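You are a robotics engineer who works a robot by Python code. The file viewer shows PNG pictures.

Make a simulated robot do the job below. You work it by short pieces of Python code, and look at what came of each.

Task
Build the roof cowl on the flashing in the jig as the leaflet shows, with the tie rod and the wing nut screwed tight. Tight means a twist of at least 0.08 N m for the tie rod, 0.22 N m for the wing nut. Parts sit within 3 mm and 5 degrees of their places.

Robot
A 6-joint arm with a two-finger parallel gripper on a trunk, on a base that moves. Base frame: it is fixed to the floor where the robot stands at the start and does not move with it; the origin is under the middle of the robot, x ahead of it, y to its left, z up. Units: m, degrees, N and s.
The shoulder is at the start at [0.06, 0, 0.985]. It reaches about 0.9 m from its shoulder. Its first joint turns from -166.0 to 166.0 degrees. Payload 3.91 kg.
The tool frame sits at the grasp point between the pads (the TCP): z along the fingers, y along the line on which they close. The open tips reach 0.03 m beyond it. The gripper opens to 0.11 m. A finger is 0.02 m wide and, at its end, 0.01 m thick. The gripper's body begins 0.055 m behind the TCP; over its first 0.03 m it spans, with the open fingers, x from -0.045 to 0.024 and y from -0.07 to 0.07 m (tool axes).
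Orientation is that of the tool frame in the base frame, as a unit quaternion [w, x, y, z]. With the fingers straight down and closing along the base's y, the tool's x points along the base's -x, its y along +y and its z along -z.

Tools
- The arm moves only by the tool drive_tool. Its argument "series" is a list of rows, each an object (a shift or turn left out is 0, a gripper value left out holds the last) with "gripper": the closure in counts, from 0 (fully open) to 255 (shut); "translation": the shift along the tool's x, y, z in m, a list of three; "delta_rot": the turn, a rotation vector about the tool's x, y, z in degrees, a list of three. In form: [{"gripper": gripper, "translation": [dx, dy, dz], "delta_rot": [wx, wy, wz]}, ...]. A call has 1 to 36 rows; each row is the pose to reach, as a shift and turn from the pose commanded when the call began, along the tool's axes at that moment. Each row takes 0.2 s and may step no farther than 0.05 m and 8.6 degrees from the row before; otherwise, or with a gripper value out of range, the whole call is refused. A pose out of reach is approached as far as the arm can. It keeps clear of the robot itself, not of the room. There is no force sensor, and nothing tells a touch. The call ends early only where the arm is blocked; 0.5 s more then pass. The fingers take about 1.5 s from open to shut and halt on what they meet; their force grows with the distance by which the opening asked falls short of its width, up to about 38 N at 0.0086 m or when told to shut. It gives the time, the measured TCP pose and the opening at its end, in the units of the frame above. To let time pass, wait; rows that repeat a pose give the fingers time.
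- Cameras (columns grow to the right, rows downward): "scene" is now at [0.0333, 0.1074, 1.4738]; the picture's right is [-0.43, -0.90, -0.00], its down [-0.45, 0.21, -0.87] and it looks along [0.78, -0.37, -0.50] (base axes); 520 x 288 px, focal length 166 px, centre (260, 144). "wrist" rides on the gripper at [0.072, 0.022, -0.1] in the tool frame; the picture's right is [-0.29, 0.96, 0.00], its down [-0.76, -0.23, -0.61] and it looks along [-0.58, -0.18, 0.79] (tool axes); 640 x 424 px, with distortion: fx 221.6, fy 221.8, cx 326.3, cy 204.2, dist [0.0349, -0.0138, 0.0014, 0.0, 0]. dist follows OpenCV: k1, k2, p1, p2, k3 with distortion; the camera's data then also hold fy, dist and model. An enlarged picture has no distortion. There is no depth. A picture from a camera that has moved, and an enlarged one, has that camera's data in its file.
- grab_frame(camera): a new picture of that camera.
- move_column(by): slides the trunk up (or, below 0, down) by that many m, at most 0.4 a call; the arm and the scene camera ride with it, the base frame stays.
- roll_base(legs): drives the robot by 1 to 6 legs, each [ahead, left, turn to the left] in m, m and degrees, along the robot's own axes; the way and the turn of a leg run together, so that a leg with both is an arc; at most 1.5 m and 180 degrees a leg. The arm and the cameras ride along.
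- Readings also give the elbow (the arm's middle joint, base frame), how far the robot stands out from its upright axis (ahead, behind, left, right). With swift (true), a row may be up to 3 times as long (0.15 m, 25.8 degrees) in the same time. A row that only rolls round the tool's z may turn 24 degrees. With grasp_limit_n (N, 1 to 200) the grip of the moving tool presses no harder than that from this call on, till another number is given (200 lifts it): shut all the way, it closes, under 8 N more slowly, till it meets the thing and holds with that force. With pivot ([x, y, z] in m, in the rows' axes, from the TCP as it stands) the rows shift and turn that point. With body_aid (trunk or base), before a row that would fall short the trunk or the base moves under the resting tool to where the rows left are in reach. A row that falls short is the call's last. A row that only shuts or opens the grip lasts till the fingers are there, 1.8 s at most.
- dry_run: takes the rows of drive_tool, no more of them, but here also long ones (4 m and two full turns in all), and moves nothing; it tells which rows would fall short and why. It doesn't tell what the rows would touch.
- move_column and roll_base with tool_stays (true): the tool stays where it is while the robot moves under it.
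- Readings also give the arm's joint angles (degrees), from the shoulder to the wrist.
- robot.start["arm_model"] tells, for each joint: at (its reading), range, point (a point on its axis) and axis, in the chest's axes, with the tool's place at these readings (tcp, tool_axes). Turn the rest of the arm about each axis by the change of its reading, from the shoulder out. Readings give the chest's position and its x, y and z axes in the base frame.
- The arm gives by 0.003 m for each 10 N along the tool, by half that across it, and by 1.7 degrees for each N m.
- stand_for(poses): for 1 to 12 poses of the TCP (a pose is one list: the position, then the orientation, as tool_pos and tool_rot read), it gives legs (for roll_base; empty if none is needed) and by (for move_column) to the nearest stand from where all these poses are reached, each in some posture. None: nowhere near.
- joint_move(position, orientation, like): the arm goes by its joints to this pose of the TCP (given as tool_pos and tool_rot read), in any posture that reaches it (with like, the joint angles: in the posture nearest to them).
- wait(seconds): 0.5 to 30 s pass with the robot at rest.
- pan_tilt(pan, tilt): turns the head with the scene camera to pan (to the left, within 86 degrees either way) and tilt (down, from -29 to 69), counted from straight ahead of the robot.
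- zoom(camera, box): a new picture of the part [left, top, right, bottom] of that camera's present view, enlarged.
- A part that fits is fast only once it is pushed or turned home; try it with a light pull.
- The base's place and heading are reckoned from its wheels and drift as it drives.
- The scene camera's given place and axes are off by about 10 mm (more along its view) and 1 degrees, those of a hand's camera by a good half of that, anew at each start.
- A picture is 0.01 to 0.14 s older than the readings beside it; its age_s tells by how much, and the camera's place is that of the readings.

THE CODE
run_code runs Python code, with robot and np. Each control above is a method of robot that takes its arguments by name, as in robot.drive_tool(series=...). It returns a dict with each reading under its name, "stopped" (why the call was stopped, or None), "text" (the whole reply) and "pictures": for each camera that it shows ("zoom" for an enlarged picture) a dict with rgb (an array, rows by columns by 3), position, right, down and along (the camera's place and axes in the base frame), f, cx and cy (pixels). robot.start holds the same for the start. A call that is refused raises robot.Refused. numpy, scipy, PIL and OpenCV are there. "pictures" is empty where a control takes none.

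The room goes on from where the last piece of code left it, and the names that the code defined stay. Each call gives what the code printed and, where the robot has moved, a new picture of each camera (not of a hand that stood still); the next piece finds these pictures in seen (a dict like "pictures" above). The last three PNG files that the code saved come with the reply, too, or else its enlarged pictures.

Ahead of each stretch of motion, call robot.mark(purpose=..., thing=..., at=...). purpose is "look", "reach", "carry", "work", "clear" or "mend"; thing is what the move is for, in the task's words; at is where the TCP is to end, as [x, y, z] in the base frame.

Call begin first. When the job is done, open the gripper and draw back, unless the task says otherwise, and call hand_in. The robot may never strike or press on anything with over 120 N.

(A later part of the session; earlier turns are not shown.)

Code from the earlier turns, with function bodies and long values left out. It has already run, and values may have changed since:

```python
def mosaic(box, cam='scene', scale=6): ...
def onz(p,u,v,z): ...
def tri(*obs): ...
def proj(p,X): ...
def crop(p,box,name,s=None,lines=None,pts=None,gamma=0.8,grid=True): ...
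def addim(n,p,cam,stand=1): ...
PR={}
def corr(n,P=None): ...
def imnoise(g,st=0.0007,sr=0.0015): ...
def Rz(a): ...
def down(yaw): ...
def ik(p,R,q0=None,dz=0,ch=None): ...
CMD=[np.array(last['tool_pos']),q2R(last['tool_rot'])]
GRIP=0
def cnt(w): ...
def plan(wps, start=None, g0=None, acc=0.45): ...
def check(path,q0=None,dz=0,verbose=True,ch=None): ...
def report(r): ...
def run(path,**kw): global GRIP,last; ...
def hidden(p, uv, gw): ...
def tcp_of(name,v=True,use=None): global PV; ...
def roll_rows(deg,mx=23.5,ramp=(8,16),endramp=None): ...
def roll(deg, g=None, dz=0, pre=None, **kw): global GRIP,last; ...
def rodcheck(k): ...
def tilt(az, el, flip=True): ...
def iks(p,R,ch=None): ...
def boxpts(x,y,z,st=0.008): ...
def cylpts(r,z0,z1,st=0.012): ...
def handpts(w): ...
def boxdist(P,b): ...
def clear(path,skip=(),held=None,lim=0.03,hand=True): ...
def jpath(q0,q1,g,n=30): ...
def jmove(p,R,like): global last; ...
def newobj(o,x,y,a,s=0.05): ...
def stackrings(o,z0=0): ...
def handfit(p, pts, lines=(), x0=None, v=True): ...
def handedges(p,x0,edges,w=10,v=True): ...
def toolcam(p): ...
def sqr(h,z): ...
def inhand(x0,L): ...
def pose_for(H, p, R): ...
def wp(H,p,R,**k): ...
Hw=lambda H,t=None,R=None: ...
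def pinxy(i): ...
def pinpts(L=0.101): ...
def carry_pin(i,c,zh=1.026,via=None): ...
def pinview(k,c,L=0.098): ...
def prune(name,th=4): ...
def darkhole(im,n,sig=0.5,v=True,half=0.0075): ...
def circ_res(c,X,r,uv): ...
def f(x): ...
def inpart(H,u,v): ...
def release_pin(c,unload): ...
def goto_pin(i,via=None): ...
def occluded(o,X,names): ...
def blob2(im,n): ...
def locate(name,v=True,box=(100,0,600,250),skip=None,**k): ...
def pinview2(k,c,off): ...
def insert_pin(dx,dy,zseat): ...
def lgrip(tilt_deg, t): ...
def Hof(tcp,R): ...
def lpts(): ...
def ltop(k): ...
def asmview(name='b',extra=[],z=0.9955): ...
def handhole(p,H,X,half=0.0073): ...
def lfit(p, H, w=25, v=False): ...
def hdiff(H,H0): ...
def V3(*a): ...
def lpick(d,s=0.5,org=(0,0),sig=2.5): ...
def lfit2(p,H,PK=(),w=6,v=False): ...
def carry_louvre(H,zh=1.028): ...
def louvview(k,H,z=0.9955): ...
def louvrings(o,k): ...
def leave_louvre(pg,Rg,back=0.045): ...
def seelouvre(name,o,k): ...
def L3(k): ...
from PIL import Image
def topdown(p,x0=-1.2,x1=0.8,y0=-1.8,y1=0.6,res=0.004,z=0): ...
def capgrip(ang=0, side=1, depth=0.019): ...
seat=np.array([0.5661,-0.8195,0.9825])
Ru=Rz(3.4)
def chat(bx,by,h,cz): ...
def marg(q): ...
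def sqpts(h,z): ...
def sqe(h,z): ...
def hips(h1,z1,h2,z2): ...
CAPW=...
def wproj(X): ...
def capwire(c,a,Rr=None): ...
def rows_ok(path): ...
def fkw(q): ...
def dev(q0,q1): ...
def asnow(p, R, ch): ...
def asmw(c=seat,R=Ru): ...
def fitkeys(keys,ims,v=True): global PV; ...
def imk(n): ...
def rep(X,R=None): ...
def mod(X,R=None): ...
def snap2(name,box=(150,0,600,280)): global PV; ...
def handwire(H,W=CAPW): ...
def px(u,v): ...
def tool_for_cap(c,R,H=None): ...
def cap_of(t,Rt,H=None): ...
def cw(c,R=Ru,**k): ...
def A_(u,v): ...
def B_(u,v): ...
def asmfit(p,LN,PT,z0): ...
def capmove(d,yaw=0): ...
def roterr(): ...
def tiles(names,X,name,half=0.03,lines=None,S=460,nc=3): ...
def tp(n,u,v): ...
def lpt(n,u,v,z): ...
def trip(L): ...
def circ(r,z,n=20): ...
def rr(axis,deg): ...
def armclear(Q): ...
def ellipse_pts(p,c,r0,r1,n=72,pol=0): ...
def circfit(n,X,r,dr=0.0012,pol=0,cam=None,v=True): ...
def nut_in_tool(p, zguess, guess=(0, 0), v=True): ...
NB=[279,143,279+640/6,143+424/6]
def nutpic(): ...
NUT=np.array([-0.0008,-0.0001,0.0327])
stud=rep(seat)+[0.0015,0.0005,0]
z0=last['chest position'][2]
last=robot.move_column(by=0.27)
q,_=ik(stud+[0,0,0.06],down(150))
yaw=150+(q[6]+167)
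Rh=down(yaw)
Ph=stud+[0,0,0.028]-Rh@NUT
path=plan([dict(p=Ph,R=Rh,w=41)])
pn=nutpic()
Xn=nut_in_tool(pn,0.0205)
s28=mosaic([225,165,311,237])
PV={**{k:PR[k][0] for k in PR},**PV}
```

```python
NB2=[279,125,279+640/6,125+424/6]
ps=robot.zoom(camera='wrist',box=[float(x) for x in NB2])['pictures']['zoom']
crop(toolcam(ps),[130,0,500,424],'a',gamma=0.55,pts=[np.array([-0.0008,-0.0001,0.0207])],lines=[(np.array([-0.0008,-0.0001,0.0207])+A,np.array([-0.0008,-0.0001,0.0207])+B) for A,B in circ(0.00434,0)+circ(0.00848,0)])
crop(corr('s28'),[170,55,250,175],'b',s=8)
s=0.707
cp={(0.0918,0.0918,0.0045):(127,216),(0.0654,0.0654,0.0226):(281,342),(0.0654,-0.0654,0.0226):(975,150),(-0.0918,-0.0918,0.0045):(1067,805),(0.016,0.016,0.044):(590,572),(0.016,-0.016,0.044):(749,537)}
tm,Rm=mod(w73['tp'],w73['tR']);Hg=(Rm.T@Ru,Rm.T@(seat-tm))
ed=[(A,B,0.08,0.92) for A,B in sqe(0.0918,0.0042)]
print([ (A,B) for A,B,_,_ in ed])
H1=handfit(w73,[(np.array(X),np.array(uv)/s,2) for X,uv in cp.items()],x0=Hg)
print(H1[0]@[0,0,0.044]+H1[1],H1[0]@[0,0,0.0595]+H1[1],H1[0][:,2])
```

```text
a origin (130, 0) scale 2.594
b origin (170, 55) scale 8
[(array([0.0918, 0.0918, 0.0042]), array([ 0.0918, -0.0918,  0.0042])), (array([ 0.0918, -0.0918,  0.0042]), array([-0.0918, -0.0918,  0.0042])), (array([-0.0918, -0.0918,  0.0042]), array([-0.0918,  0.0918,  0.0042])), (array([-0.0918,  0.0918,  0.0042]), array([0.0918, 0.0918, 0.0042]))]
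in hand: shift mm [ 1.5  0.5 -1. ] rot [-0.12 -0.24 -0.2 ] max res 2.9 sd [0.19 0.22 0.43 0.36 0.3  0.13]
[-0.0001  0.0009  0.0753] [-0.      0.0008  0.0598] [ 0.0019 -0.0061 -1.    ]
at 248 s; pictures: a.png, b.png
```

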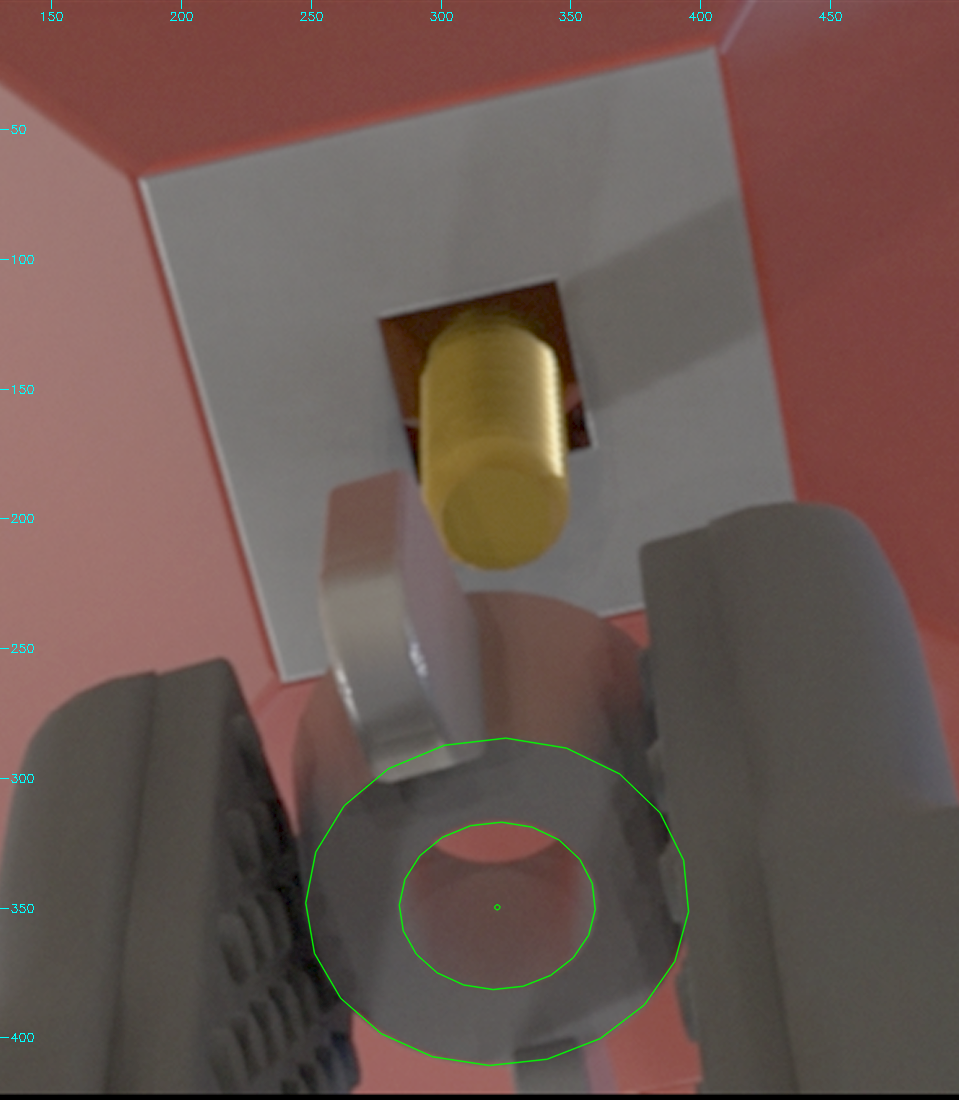

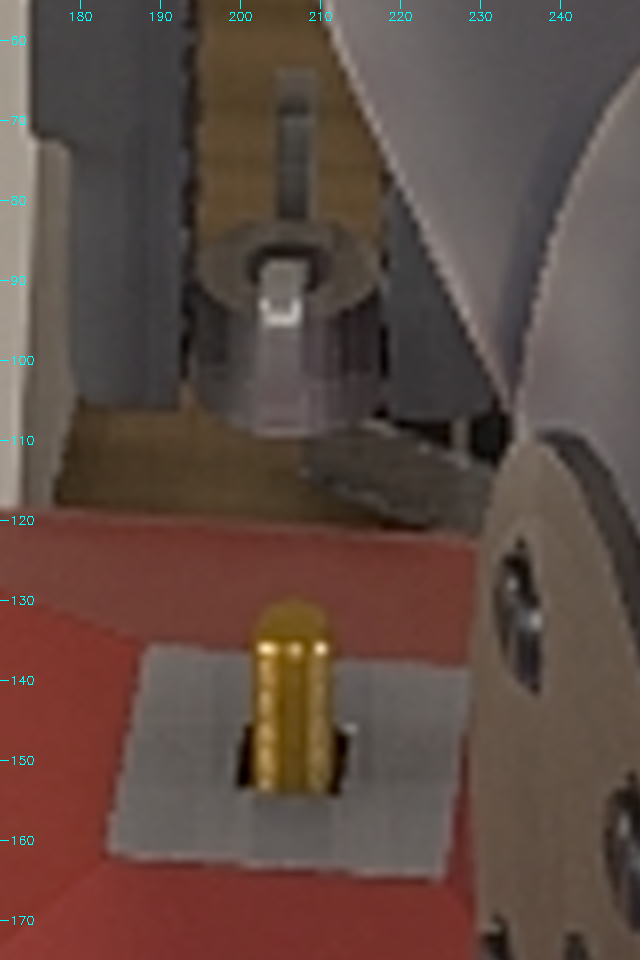

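```python
def head_in_tool(n,tm,Rm):
    d=corr(n);return {**d,'position':Rm.T@(d['position']-tm),'right':Rm.T@d['right'],'down':Rm.T@d['down'],'along':Rm.T@d['along']}
hc=head_in_tool('s28',tm,Rm);NT=np.array([-0.0008,-0.0001,0.0207])
off=proj(hc,NT)-[205.8,88.3];print(off)
Xs,e=tri((toolcam(ps),322.4,200.1),(hc,206.7+off[0],132.7+off[1]));print(Xs,e)
for z in(0.059,0.060,0.061): print(onz(toolcam(ps),322.4,200.1,z))
print('tool tilt',Rm[:,2])
```

```text
[0.6824 1.0605]
[-0.0012  0.0008  0.06  ] [3.2703591150011e-05, 3.270359115001142e-05]
[-0.0007  0.0009  0.059 ]
[-0.0012  0.0008  0.06  ]
[-0.0016  0.0007  0.061 ]
tool tilt [-0.0027  0.0037 -1.    ]
at 248 s; pictures: none, as the robot has not moved
```

```python
Rt=w73['tR'];Pt=CMD[0]+Rt@[-0.0004,0.0009,0.0303]
path=plan([dict(p=Pt+[0,0,0.008],v=0.08,b=0.002),dict(p=Pt,v=0.02)])
run(path)
def headpic(n):
    global PV
    p=robot.zoom(camera='scene',box=[225.,165.,225+520/6,165+48.])['pictures']['zoom'];p['grp']='s28';addim(n,p,'s',2);globals()[n]=p;return p
headpic('h1');ps1=robot.zoom(camera='wrist',box=[float(x) for x in NB])['pictures']['zoom']
NC=[(NT+A,NT+B) for A,B in circ(0.00434,0)+circ(0.00848,0)]
crop(toolcam(ps1),[130,0,500,424],'a',gamma=0.55,lines=NC)
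crop(corr('h1'),[165,85,250,175],'b',s=10)
```

```text
t 248.9 stopped None pos [ 0.5654 -0.8161  1.0721] err mm [-0.7  0.1 -0.3] rot err [0.21 0.24 0.02] grip 0.0173 q [10.2, 47.1, 0.0, 36.7, 0.3, 96.3, -167.2] chest z 1.0017
a origin (130, 0) scale 2.594
b origin (165, 85) scale 10
at 249 s; pictures: scene, wrist, a.png, b.png
```

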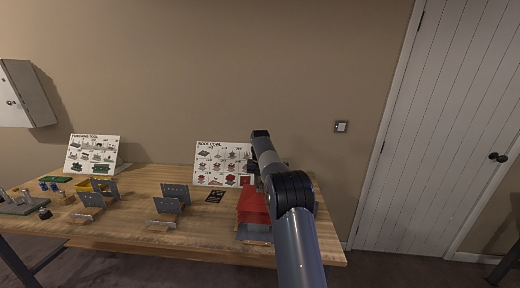

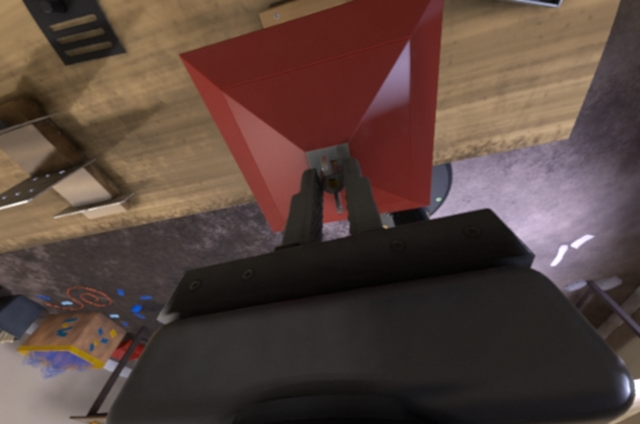

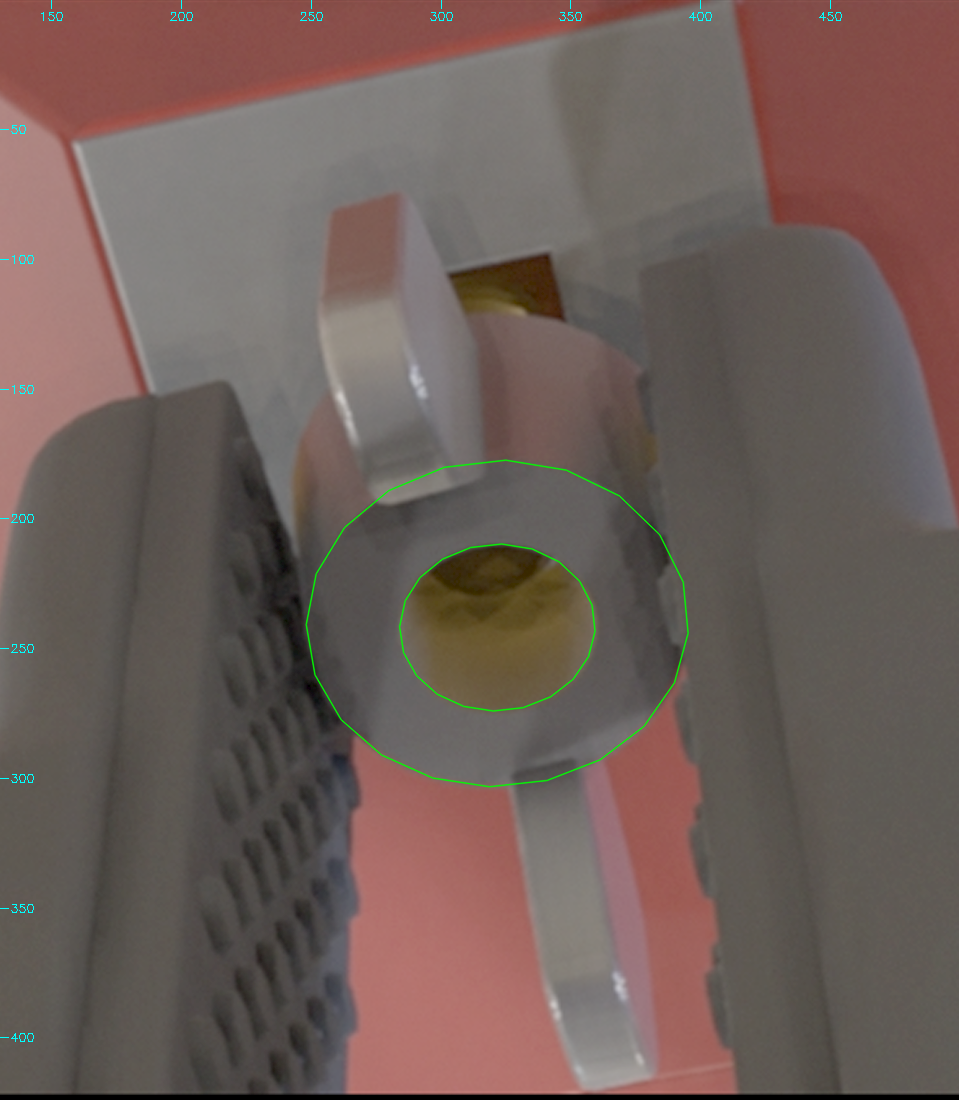

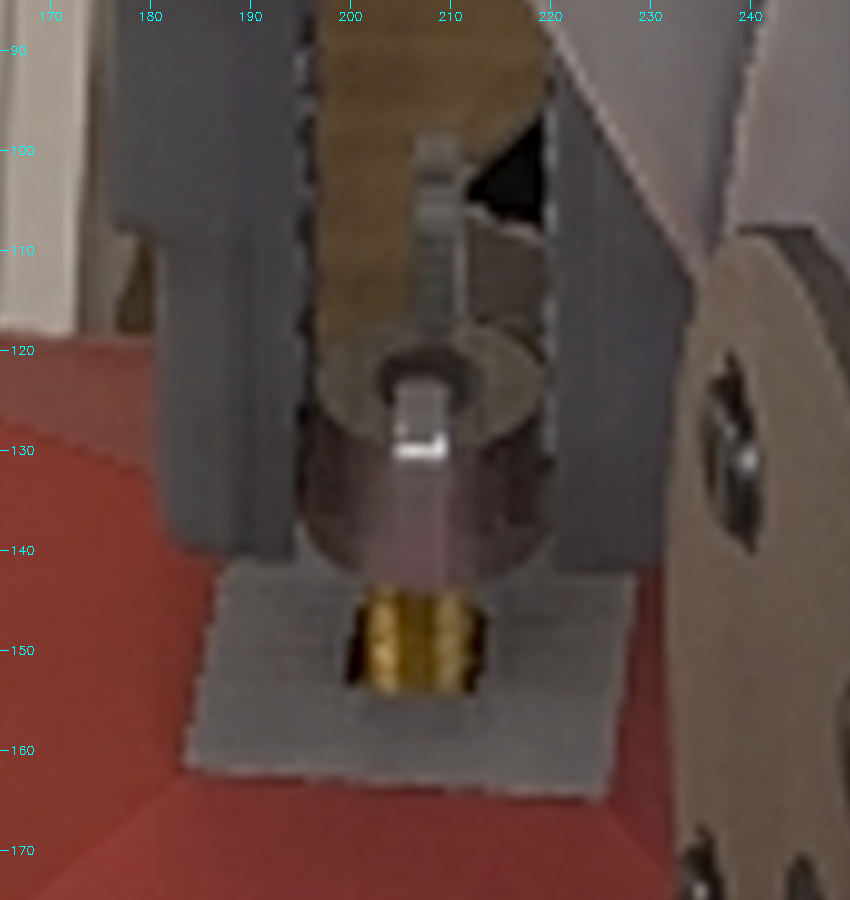

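```python
def bosspos(name,v=True,save=None):
    # boss centre in tool axes from the boss and rim edges of the cap
    p=snap2(name,(170,0,490,280));tm,Rm=mod(p['tp'],p['tR']);H=(Rm.T@Rz(CAPA),Rm.T@(CAPC-tm));c=toolcam(p)
    for w in(14,5):
        L=[]
        for h,z in((0.0918,0.0042),(0.016,0.044)):
            for A,B in sqe(h,z):
                T=np.linspace(0.05,0.95,37);U=[proj(c,H[0]@(A+(B-A)*t)+H[1]) for t in T]
                ok=np.array([20<u[0]<p['rgb'].shape[1]-20 and 20<u[1]<p['rgb'].shape[0]-20 and not hidden(p,u,p['gw']) and not(abs(u[0]-990)<80 and u[1]>930) for u in U])
                runs=[];i=0
                while i<len(T):
                    if ok[i]:
                        j=i
                        while j+1<len(T) and ok[j+1]: j+=1
                        if np.linalg.norm(U[j]-U[i])>50: runs.append((A,B,T[i],T[j]))
                        i=j
                    i+=1
                L+=handedges(p,H,runs,w=w,v=False)
        H=handfit(p,[],L,x0=H,v=False)
    b_=H[0]@[0,0,0.044]+H[1]
    if v: print(name,'boss in tool mm',(b_*1000).round(2),'n',len(L),'tilt',np.degrees(H[0][:2,2]).round(2))
    if save: crop(c,[600,600,1400,1400],save,gamma=0.6,lines=handwire(H,CAPW),s=1.3)
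    return b_
CAPC=mod(w73['tp'],w73['tR'])[0]+mod(w73['tp'],w73['tR'])[1]@H1[1];CAPA=3.5;print(CAPC)
bosspos('w74')
run([dict(p=CMD[0]+[0,0,-0.003],v=0.012)])
bosspos('w75',save='a');headpic('h2');crop(corr('h2'),[165,85,250,175],'b',s=10)
```

```text
[ 0.5676 -0.8198  0.9835]
w74 boss in tool mm [-0.34 -1.08 45.33] n 10 tilt [-0.38 -0.38]
t 249.7 stopped None pos [ 0.5667 -0.8175  1.0699] err mm [ 0.6 -1.3  0.5] rot err [0.21 0.24 0.02] grip 0.0173 q [10.2, 47.1, 0.0, 37.1, 0.3, 95.8, -167.2] chest z 1.0018
w75 boss in tool mm [-0.37 -1.1  42.91] n 10 tilt [-0.36 -0.41]
a origin (600, 600) scale 1.3
b origin (165, 85) scale 10
at 250 s; pictures: scene, wrist, a.png, b.png
```

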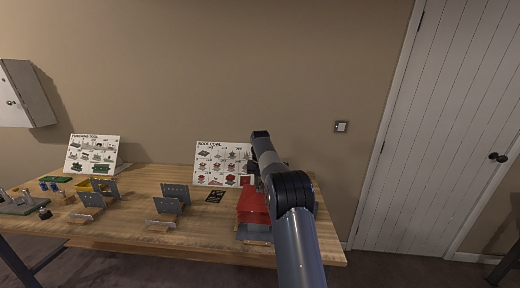

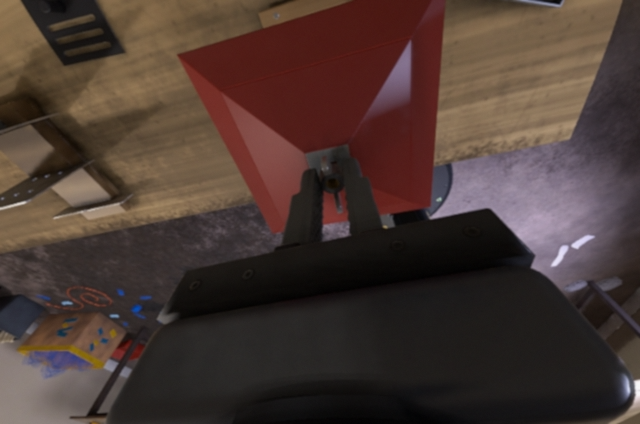

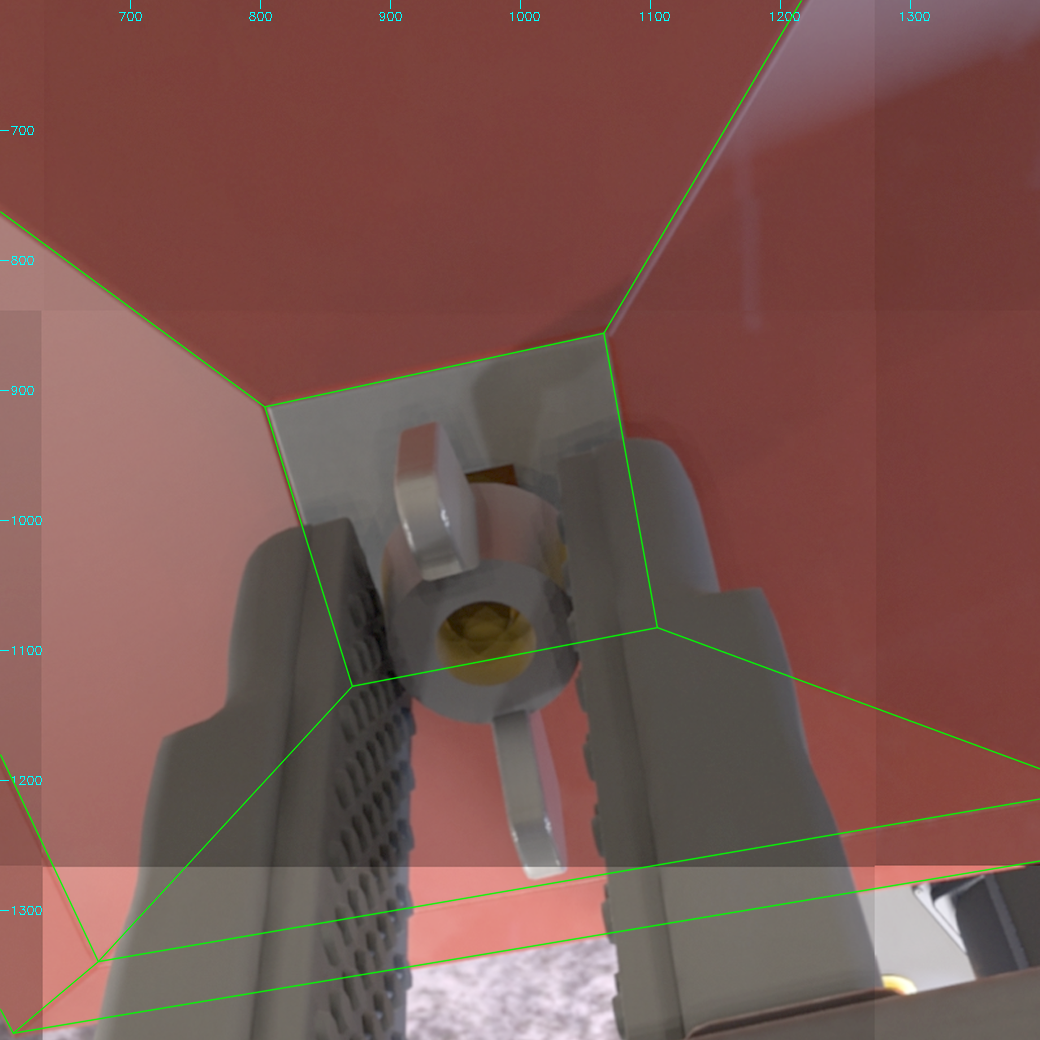

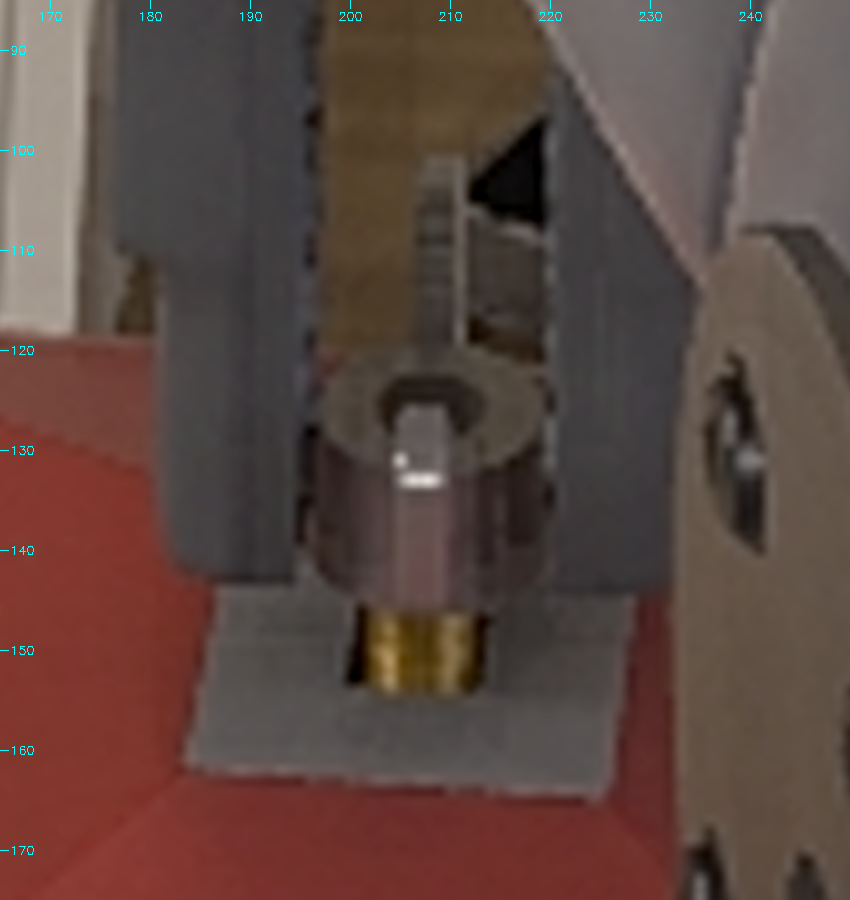

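```python
run([dict(p=CMD[0]+CMD[1]@[0.0002,-0.0007,0.003],v=0.012)])
bosspos('w76',save='a');headpic('h3');crop(corr('h3'),[165,85,250,175],'b',s=10)
ps1=nutpic();crop(toolcam(ps1),[130,0,500,424],'c',gamma=0.55,lines=NC,s=2)
```

```text
t 250.6 stopped None pos [ 0.5682 -0.8145  1.0666] err mm [2.  1.  0.2] rot err [0.11 0.12 0.02] grip 0.0173 q [10.1, 47.2, 0.0, 37.4, 0.2, 95.4, -167.1] chest z 1.0017
w76 boss in tool mm [-1.01 -0.87 39.96] n 10 tilt [-0.36 -0.45]
a origin (600, 600) scale 1.3
b origin (165, 85) scale 10
c origin (130, 0) scale 2
at 251 s; pictures: scene, wrist, a.png, b.png, c.png
```

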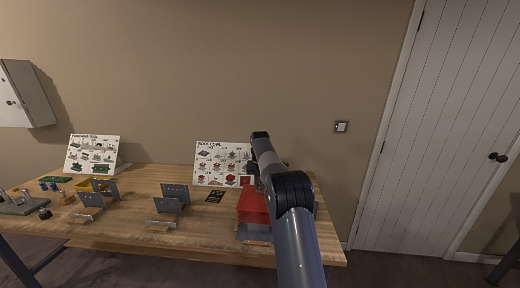

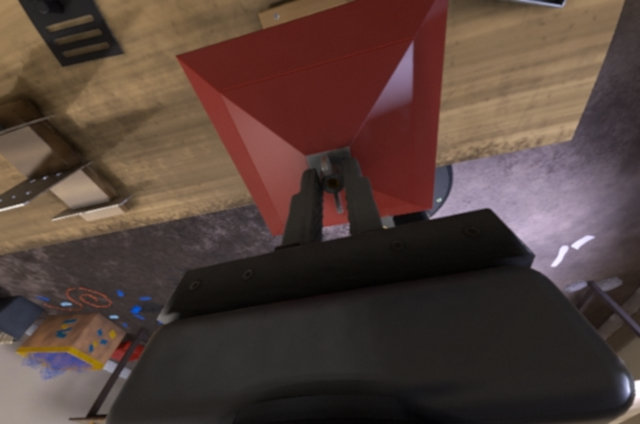

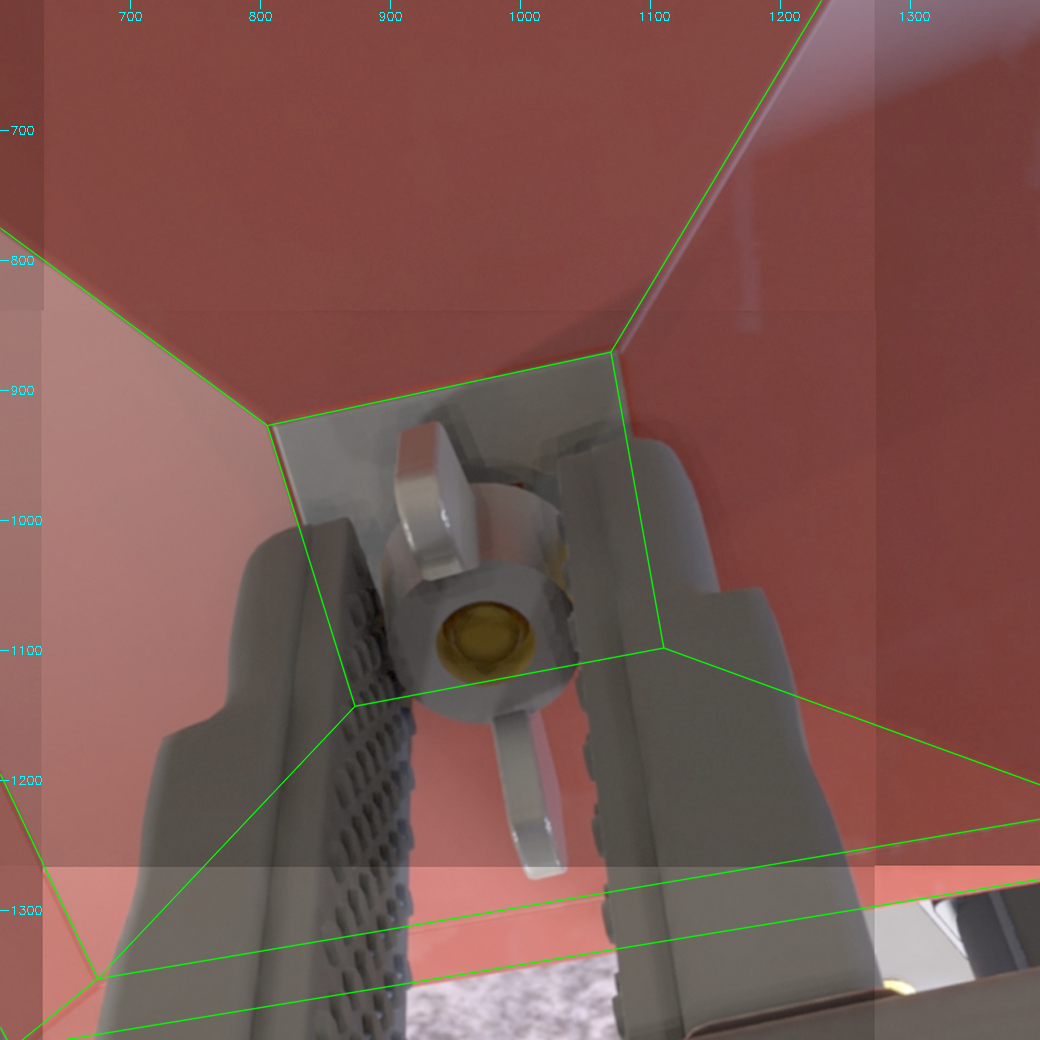

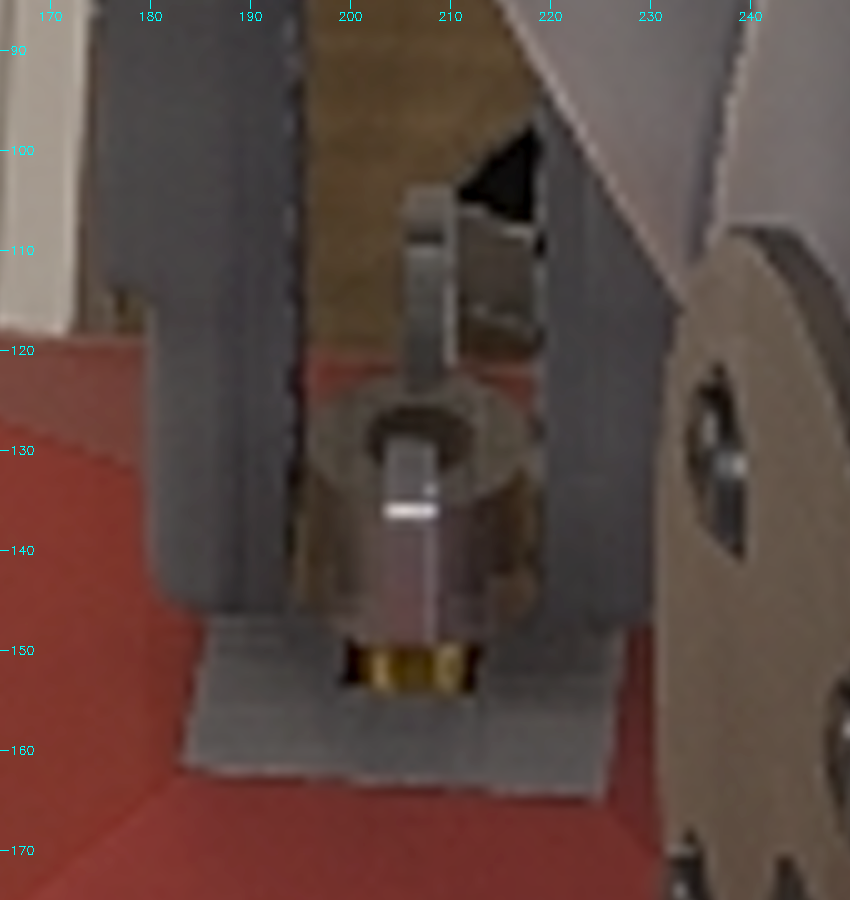

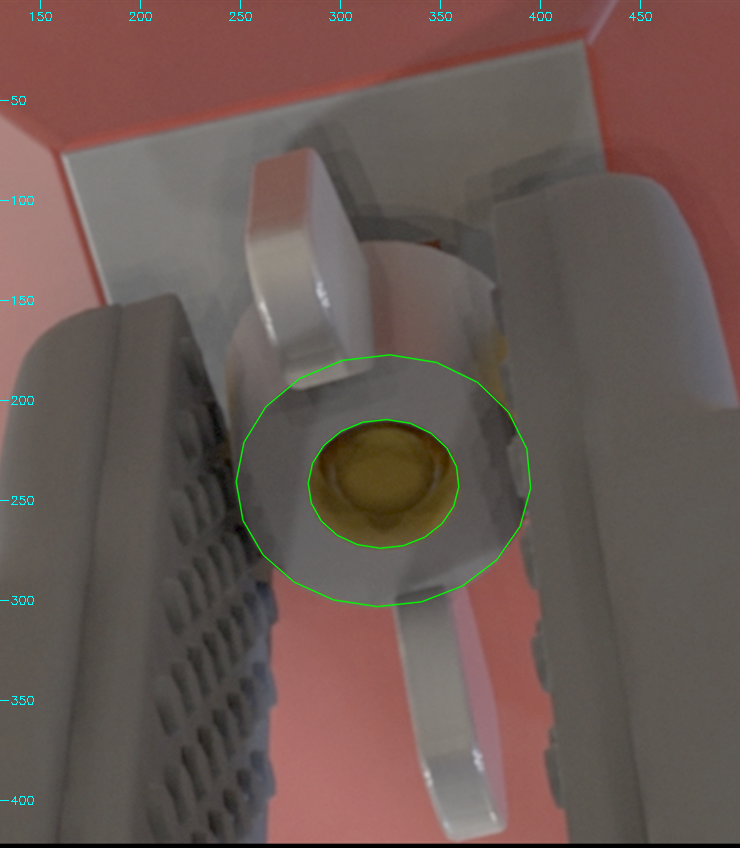

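```python
run([dict(p=CMD[0]+CMD[1]@[0,0,0.004],v=0.015)])
bosspos('w77');headpic('h4');crop(corr('h4'),[165,85,250,175],'b',s=10)
ps1=nutpic();crop(toolcam(ps1),[130,0,500,424],'c',gamma=0.55,lines=NC,s=2)
```

```text
t 251.3 stopped None pos [ 0.5672 -0.815   1.0642] err mm [1.  0.5 1.8] rot err [0.21 0.24 0.02] grip 0.0173 q [10.1, 47.2, 0.0, 37.8, 0.2, 95.1, -167.1] chest z 1.0018
w77 boss in tool mm [-0.38 -0.58 37.71] n 10 tilt [-0.28 -0.42]
b origin (165, 85) scale 10
c origin (130, 0) scale 2
at 251 s; pictures: scene, wrist, b.png, c.png
```

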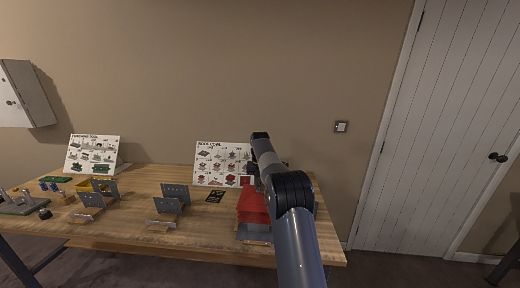

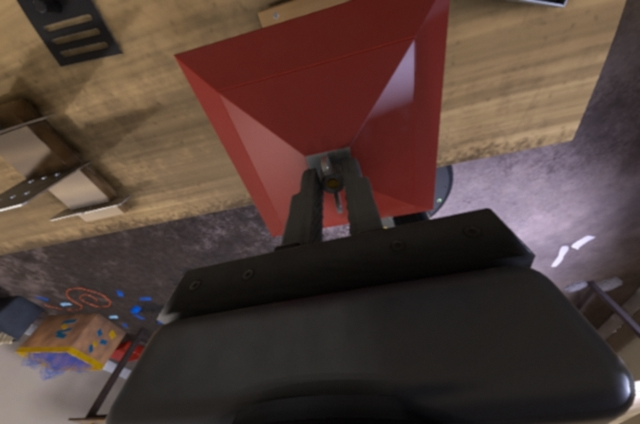

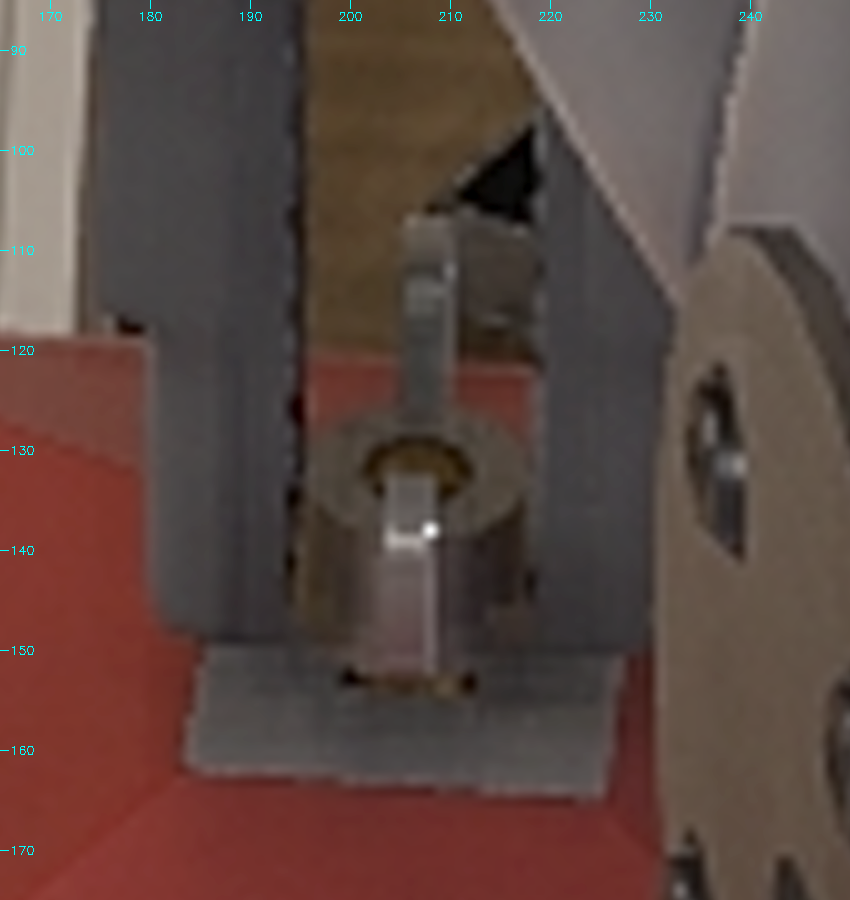

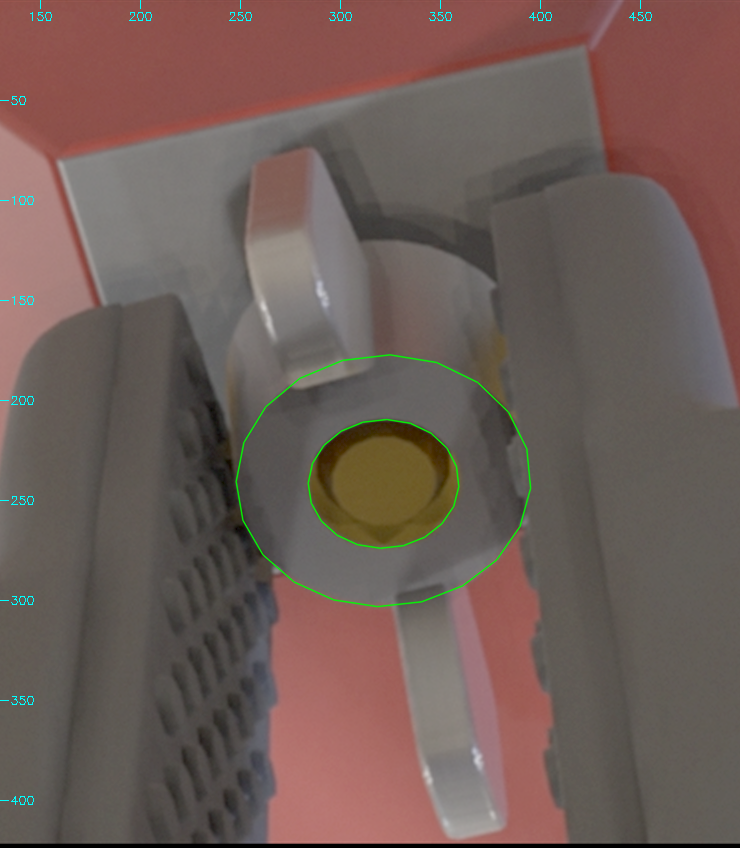

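```python
robot.mark(purpose='work',thing='wing nut',at=[float(x) for x in CMD[0]+[0,0,-0.003]])
piv=np.array([-0.0007,-0.0001,0.0]);Rb=CMD[1].copy()
try:
    roll(334,pivot=[float(x) for x in piv],rr=dict(ramp=(10,)))
    CMD[0]=CMD[0]+Rb@piv-CMD[1]@piv
except robot.Refused as e:
    print('refused',e);roll(334,rr=dict(ramp=(10,)))
TURN=334
bosspos('w78');headpic('h5');crop(corr('h5'),[165,85,250,175],'b',s=10)
ps1=nutpic();crop(toolcam(ps1),[130,0,500,424],'c',gamma=0.55,lines=NC,s=2)
```

```text
t 254.9 stopped None pos [ 0.5661 -0.8149  1.0638] err mm [-0.1  0.6  1.4] rot err [-0.18  0.19 -0.07] grip 0.0173 q [9.9, 47.1, 0.0, 38.1, -0.1, 94.8, 167.2] chest z 1.0018
w78 boss in tool mm [-0.3   0.16 36.61] n 12 tilt [-0.24  0.06]
b origin (165, 85) scale 10
c origin (130, 0) scale 2
at 255 s; pictures: scene, wrist, b.png, c.png
```

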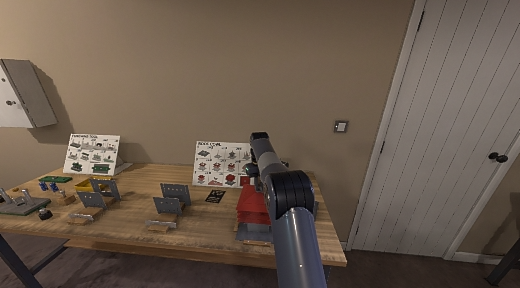

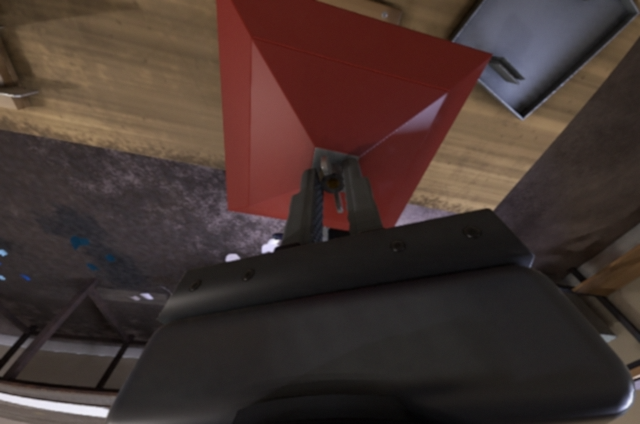

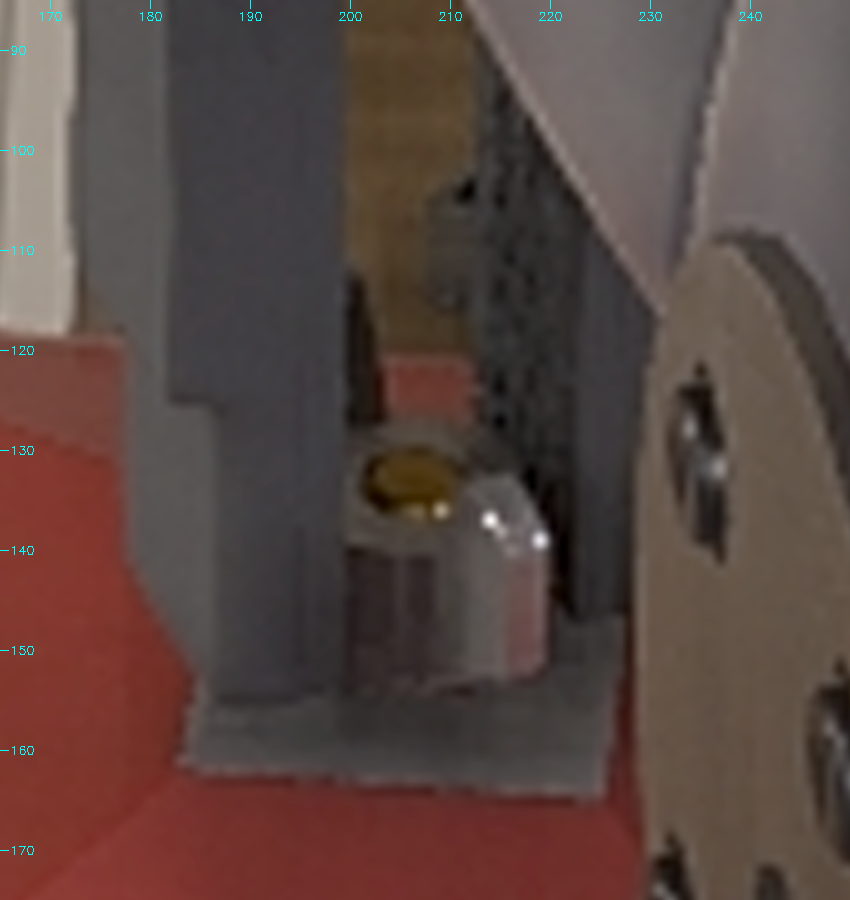

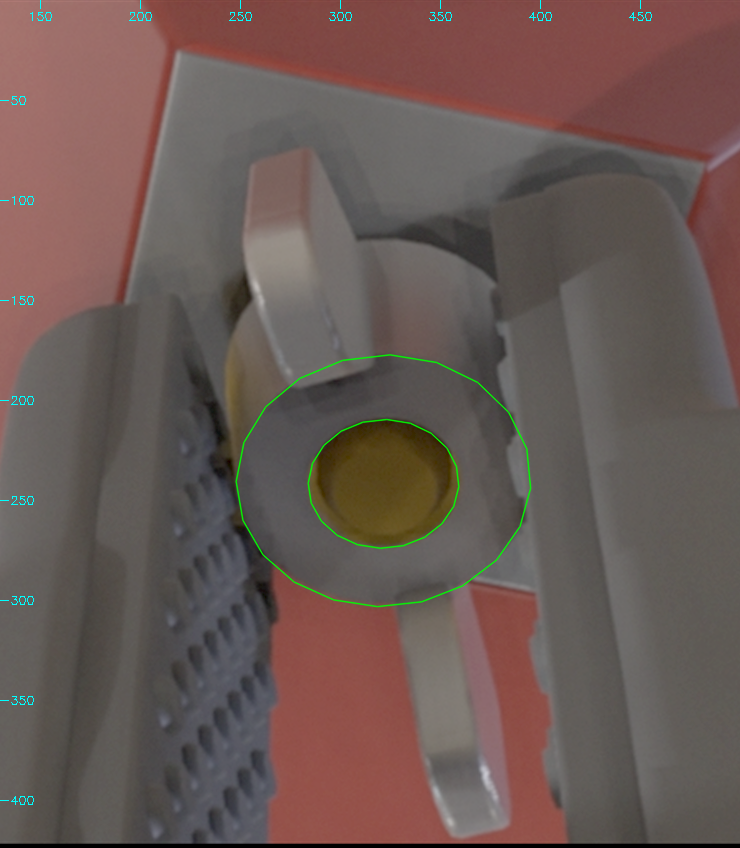

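```python
GO=cnt(0.051)
def nstroke(back,deg,force=20,shift=(0,0),dz=None,tail=None):
    global last,GRIP,TURN
    dz=deg/360*0.00125*0.9 if dz is None else dz
    S=[shift[0],shift[1],0.0];Z=[shift[0],shift[1],dz];z=lambda a:[0,0,float(a)]
    rows=[dict(gripper=GO,translation=[0,0,0],delta_rot=z(0))]
    rows+=[dict(gripper=GO,translation=S,delta_rot=z(-8))]
    rows+=[dict(gripper=GO,translation=S,delta_rot=z(a-8)) for a in roll_rows(-(back-8),ramp=(),endramp=(12,),mx=23.8)]
    rows+=[dict(gripper=255,translation=S,delta_rot=z(-back))]
    rows+=[dict(gripper=255,translation=Z,delta_rot=z(8-back))]
    rows+=[dict(gripper=255,translation=Z,delta_rot=z(a+8-back)) for a in roll_rows(deg-8,ramp=(),endramp=tail or (12,),mx=23.8)]
    last=robot.drive_tool(series=rows,grasp_limit_n=force);GRIP=255;TURN+=deg
    CMD[0]=CMD[0]+CMD[1]@Z;CMD[1]=CMD[1]@Rz(deg-back);report(last)
    if last['stopped']: print(last['text']);raise RuntimeError('stopped')
def nlook(n):
    bosspos('w%d'%n);headpic('h%d'%n);crop(corr('h%d'%n),[165,85,250,175],'b',s=8)
    global ps1
    ps1=nutpic();globals()['np%d'%n]=ps1;crop(toolcam(ps1),[130,0,500,424],'c',gamma=0.55,lines=NC,s=2)
nstroke(334,334,shift=(-0.0005,0.0));nlook(79)
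```

```text
t 264.3 stopped None pos [ 0.5659 -0.815   1.0612] err mm [ 0.2  0.5 -0.2] rot err [-0.08 -0.14  0.15] grip 0.0168 q [10.0, 47.0, 0.0, 38.6, 0.1, 94.3, 166.8] chest z 1.0017
w79 boss in tool mm [-0.52  0.02 34.98] n 12 tilt [0.01 0.01]
b origin (165, 85) scale 8
c origin (130, 0) scale 2
at 264 s; pictures: scene, wrist, b.png, c.png
```

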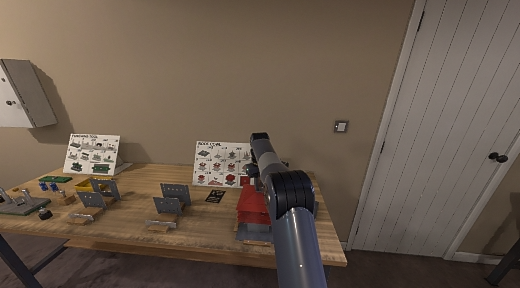

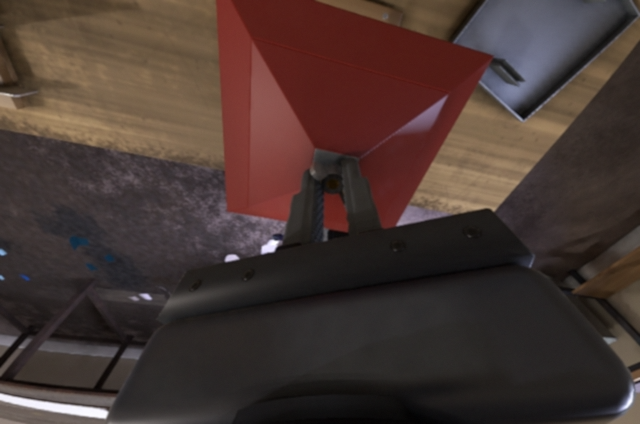

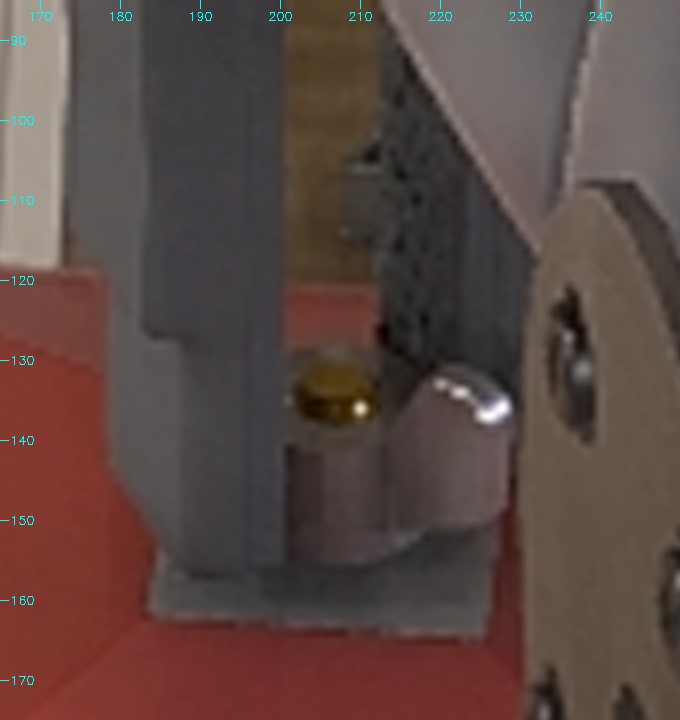

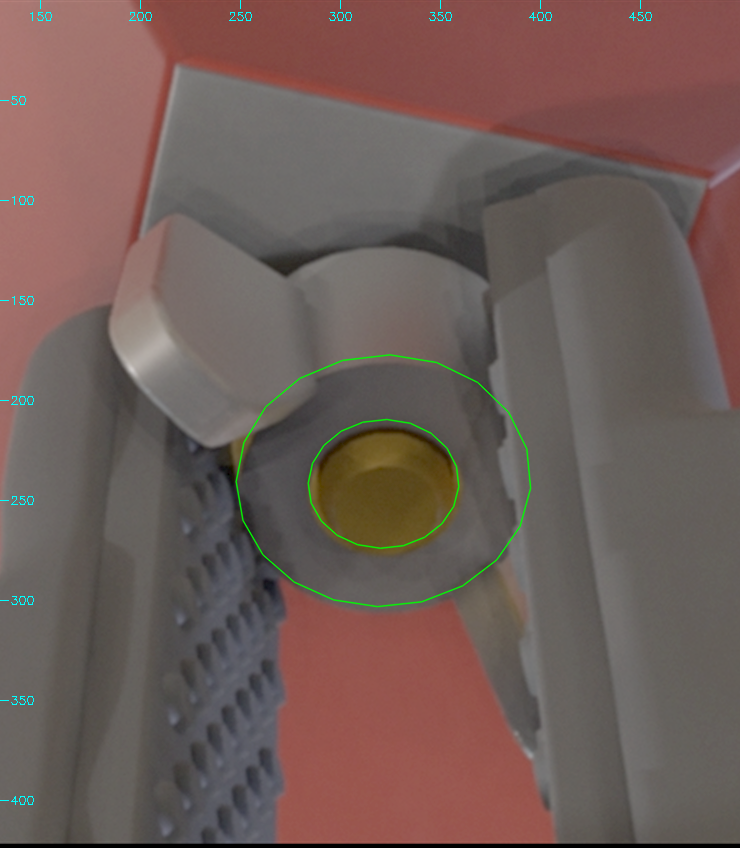

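```python
nstroke(232,232);nlook(80);Image.open('c.png').save('a.png')
assert np.abs(roterr()).max()<1
nstroke(334,334);nlook(81)
```

```text
t 272.6 stopped None pos [ 0.5658 -0.8163  1.0618] err mm [ 0.1 -0.8  1.2] rot err [ 0.15  0.29 -0.18] grip 0.0161 q [10.0, 47.1, 0.0, 38.5, 0.1, 94.6, 167.1] chest z 1.0017
w80 boss in tool mm [ 0.58  0.06 34.46] n 12 tilt [-0.37 -0.18]
b origin (165, 85) scale 8
c origin (130, 0) scale 2
t 282.2 stopped None pos [ 0.5655 -0.8157  1.0589] err mm [-0.2 -0.2 -0.7] rot err [-0.36  0.01 -0.07] grip 0.0161 q [9.9, 47.0, 0.0, 39.0, -0.2, 94.1, 167.0] chest z 1.0018
w81 boss in tool mm [ 1.07  0.1  33.15] n 12 tilt [-0.34  0.15]
b origin (165, 85) scale 8
c origin (130, 0) scale 2
at 282 s; pictures: scene, wrist, a.png, b.png, c.png
```

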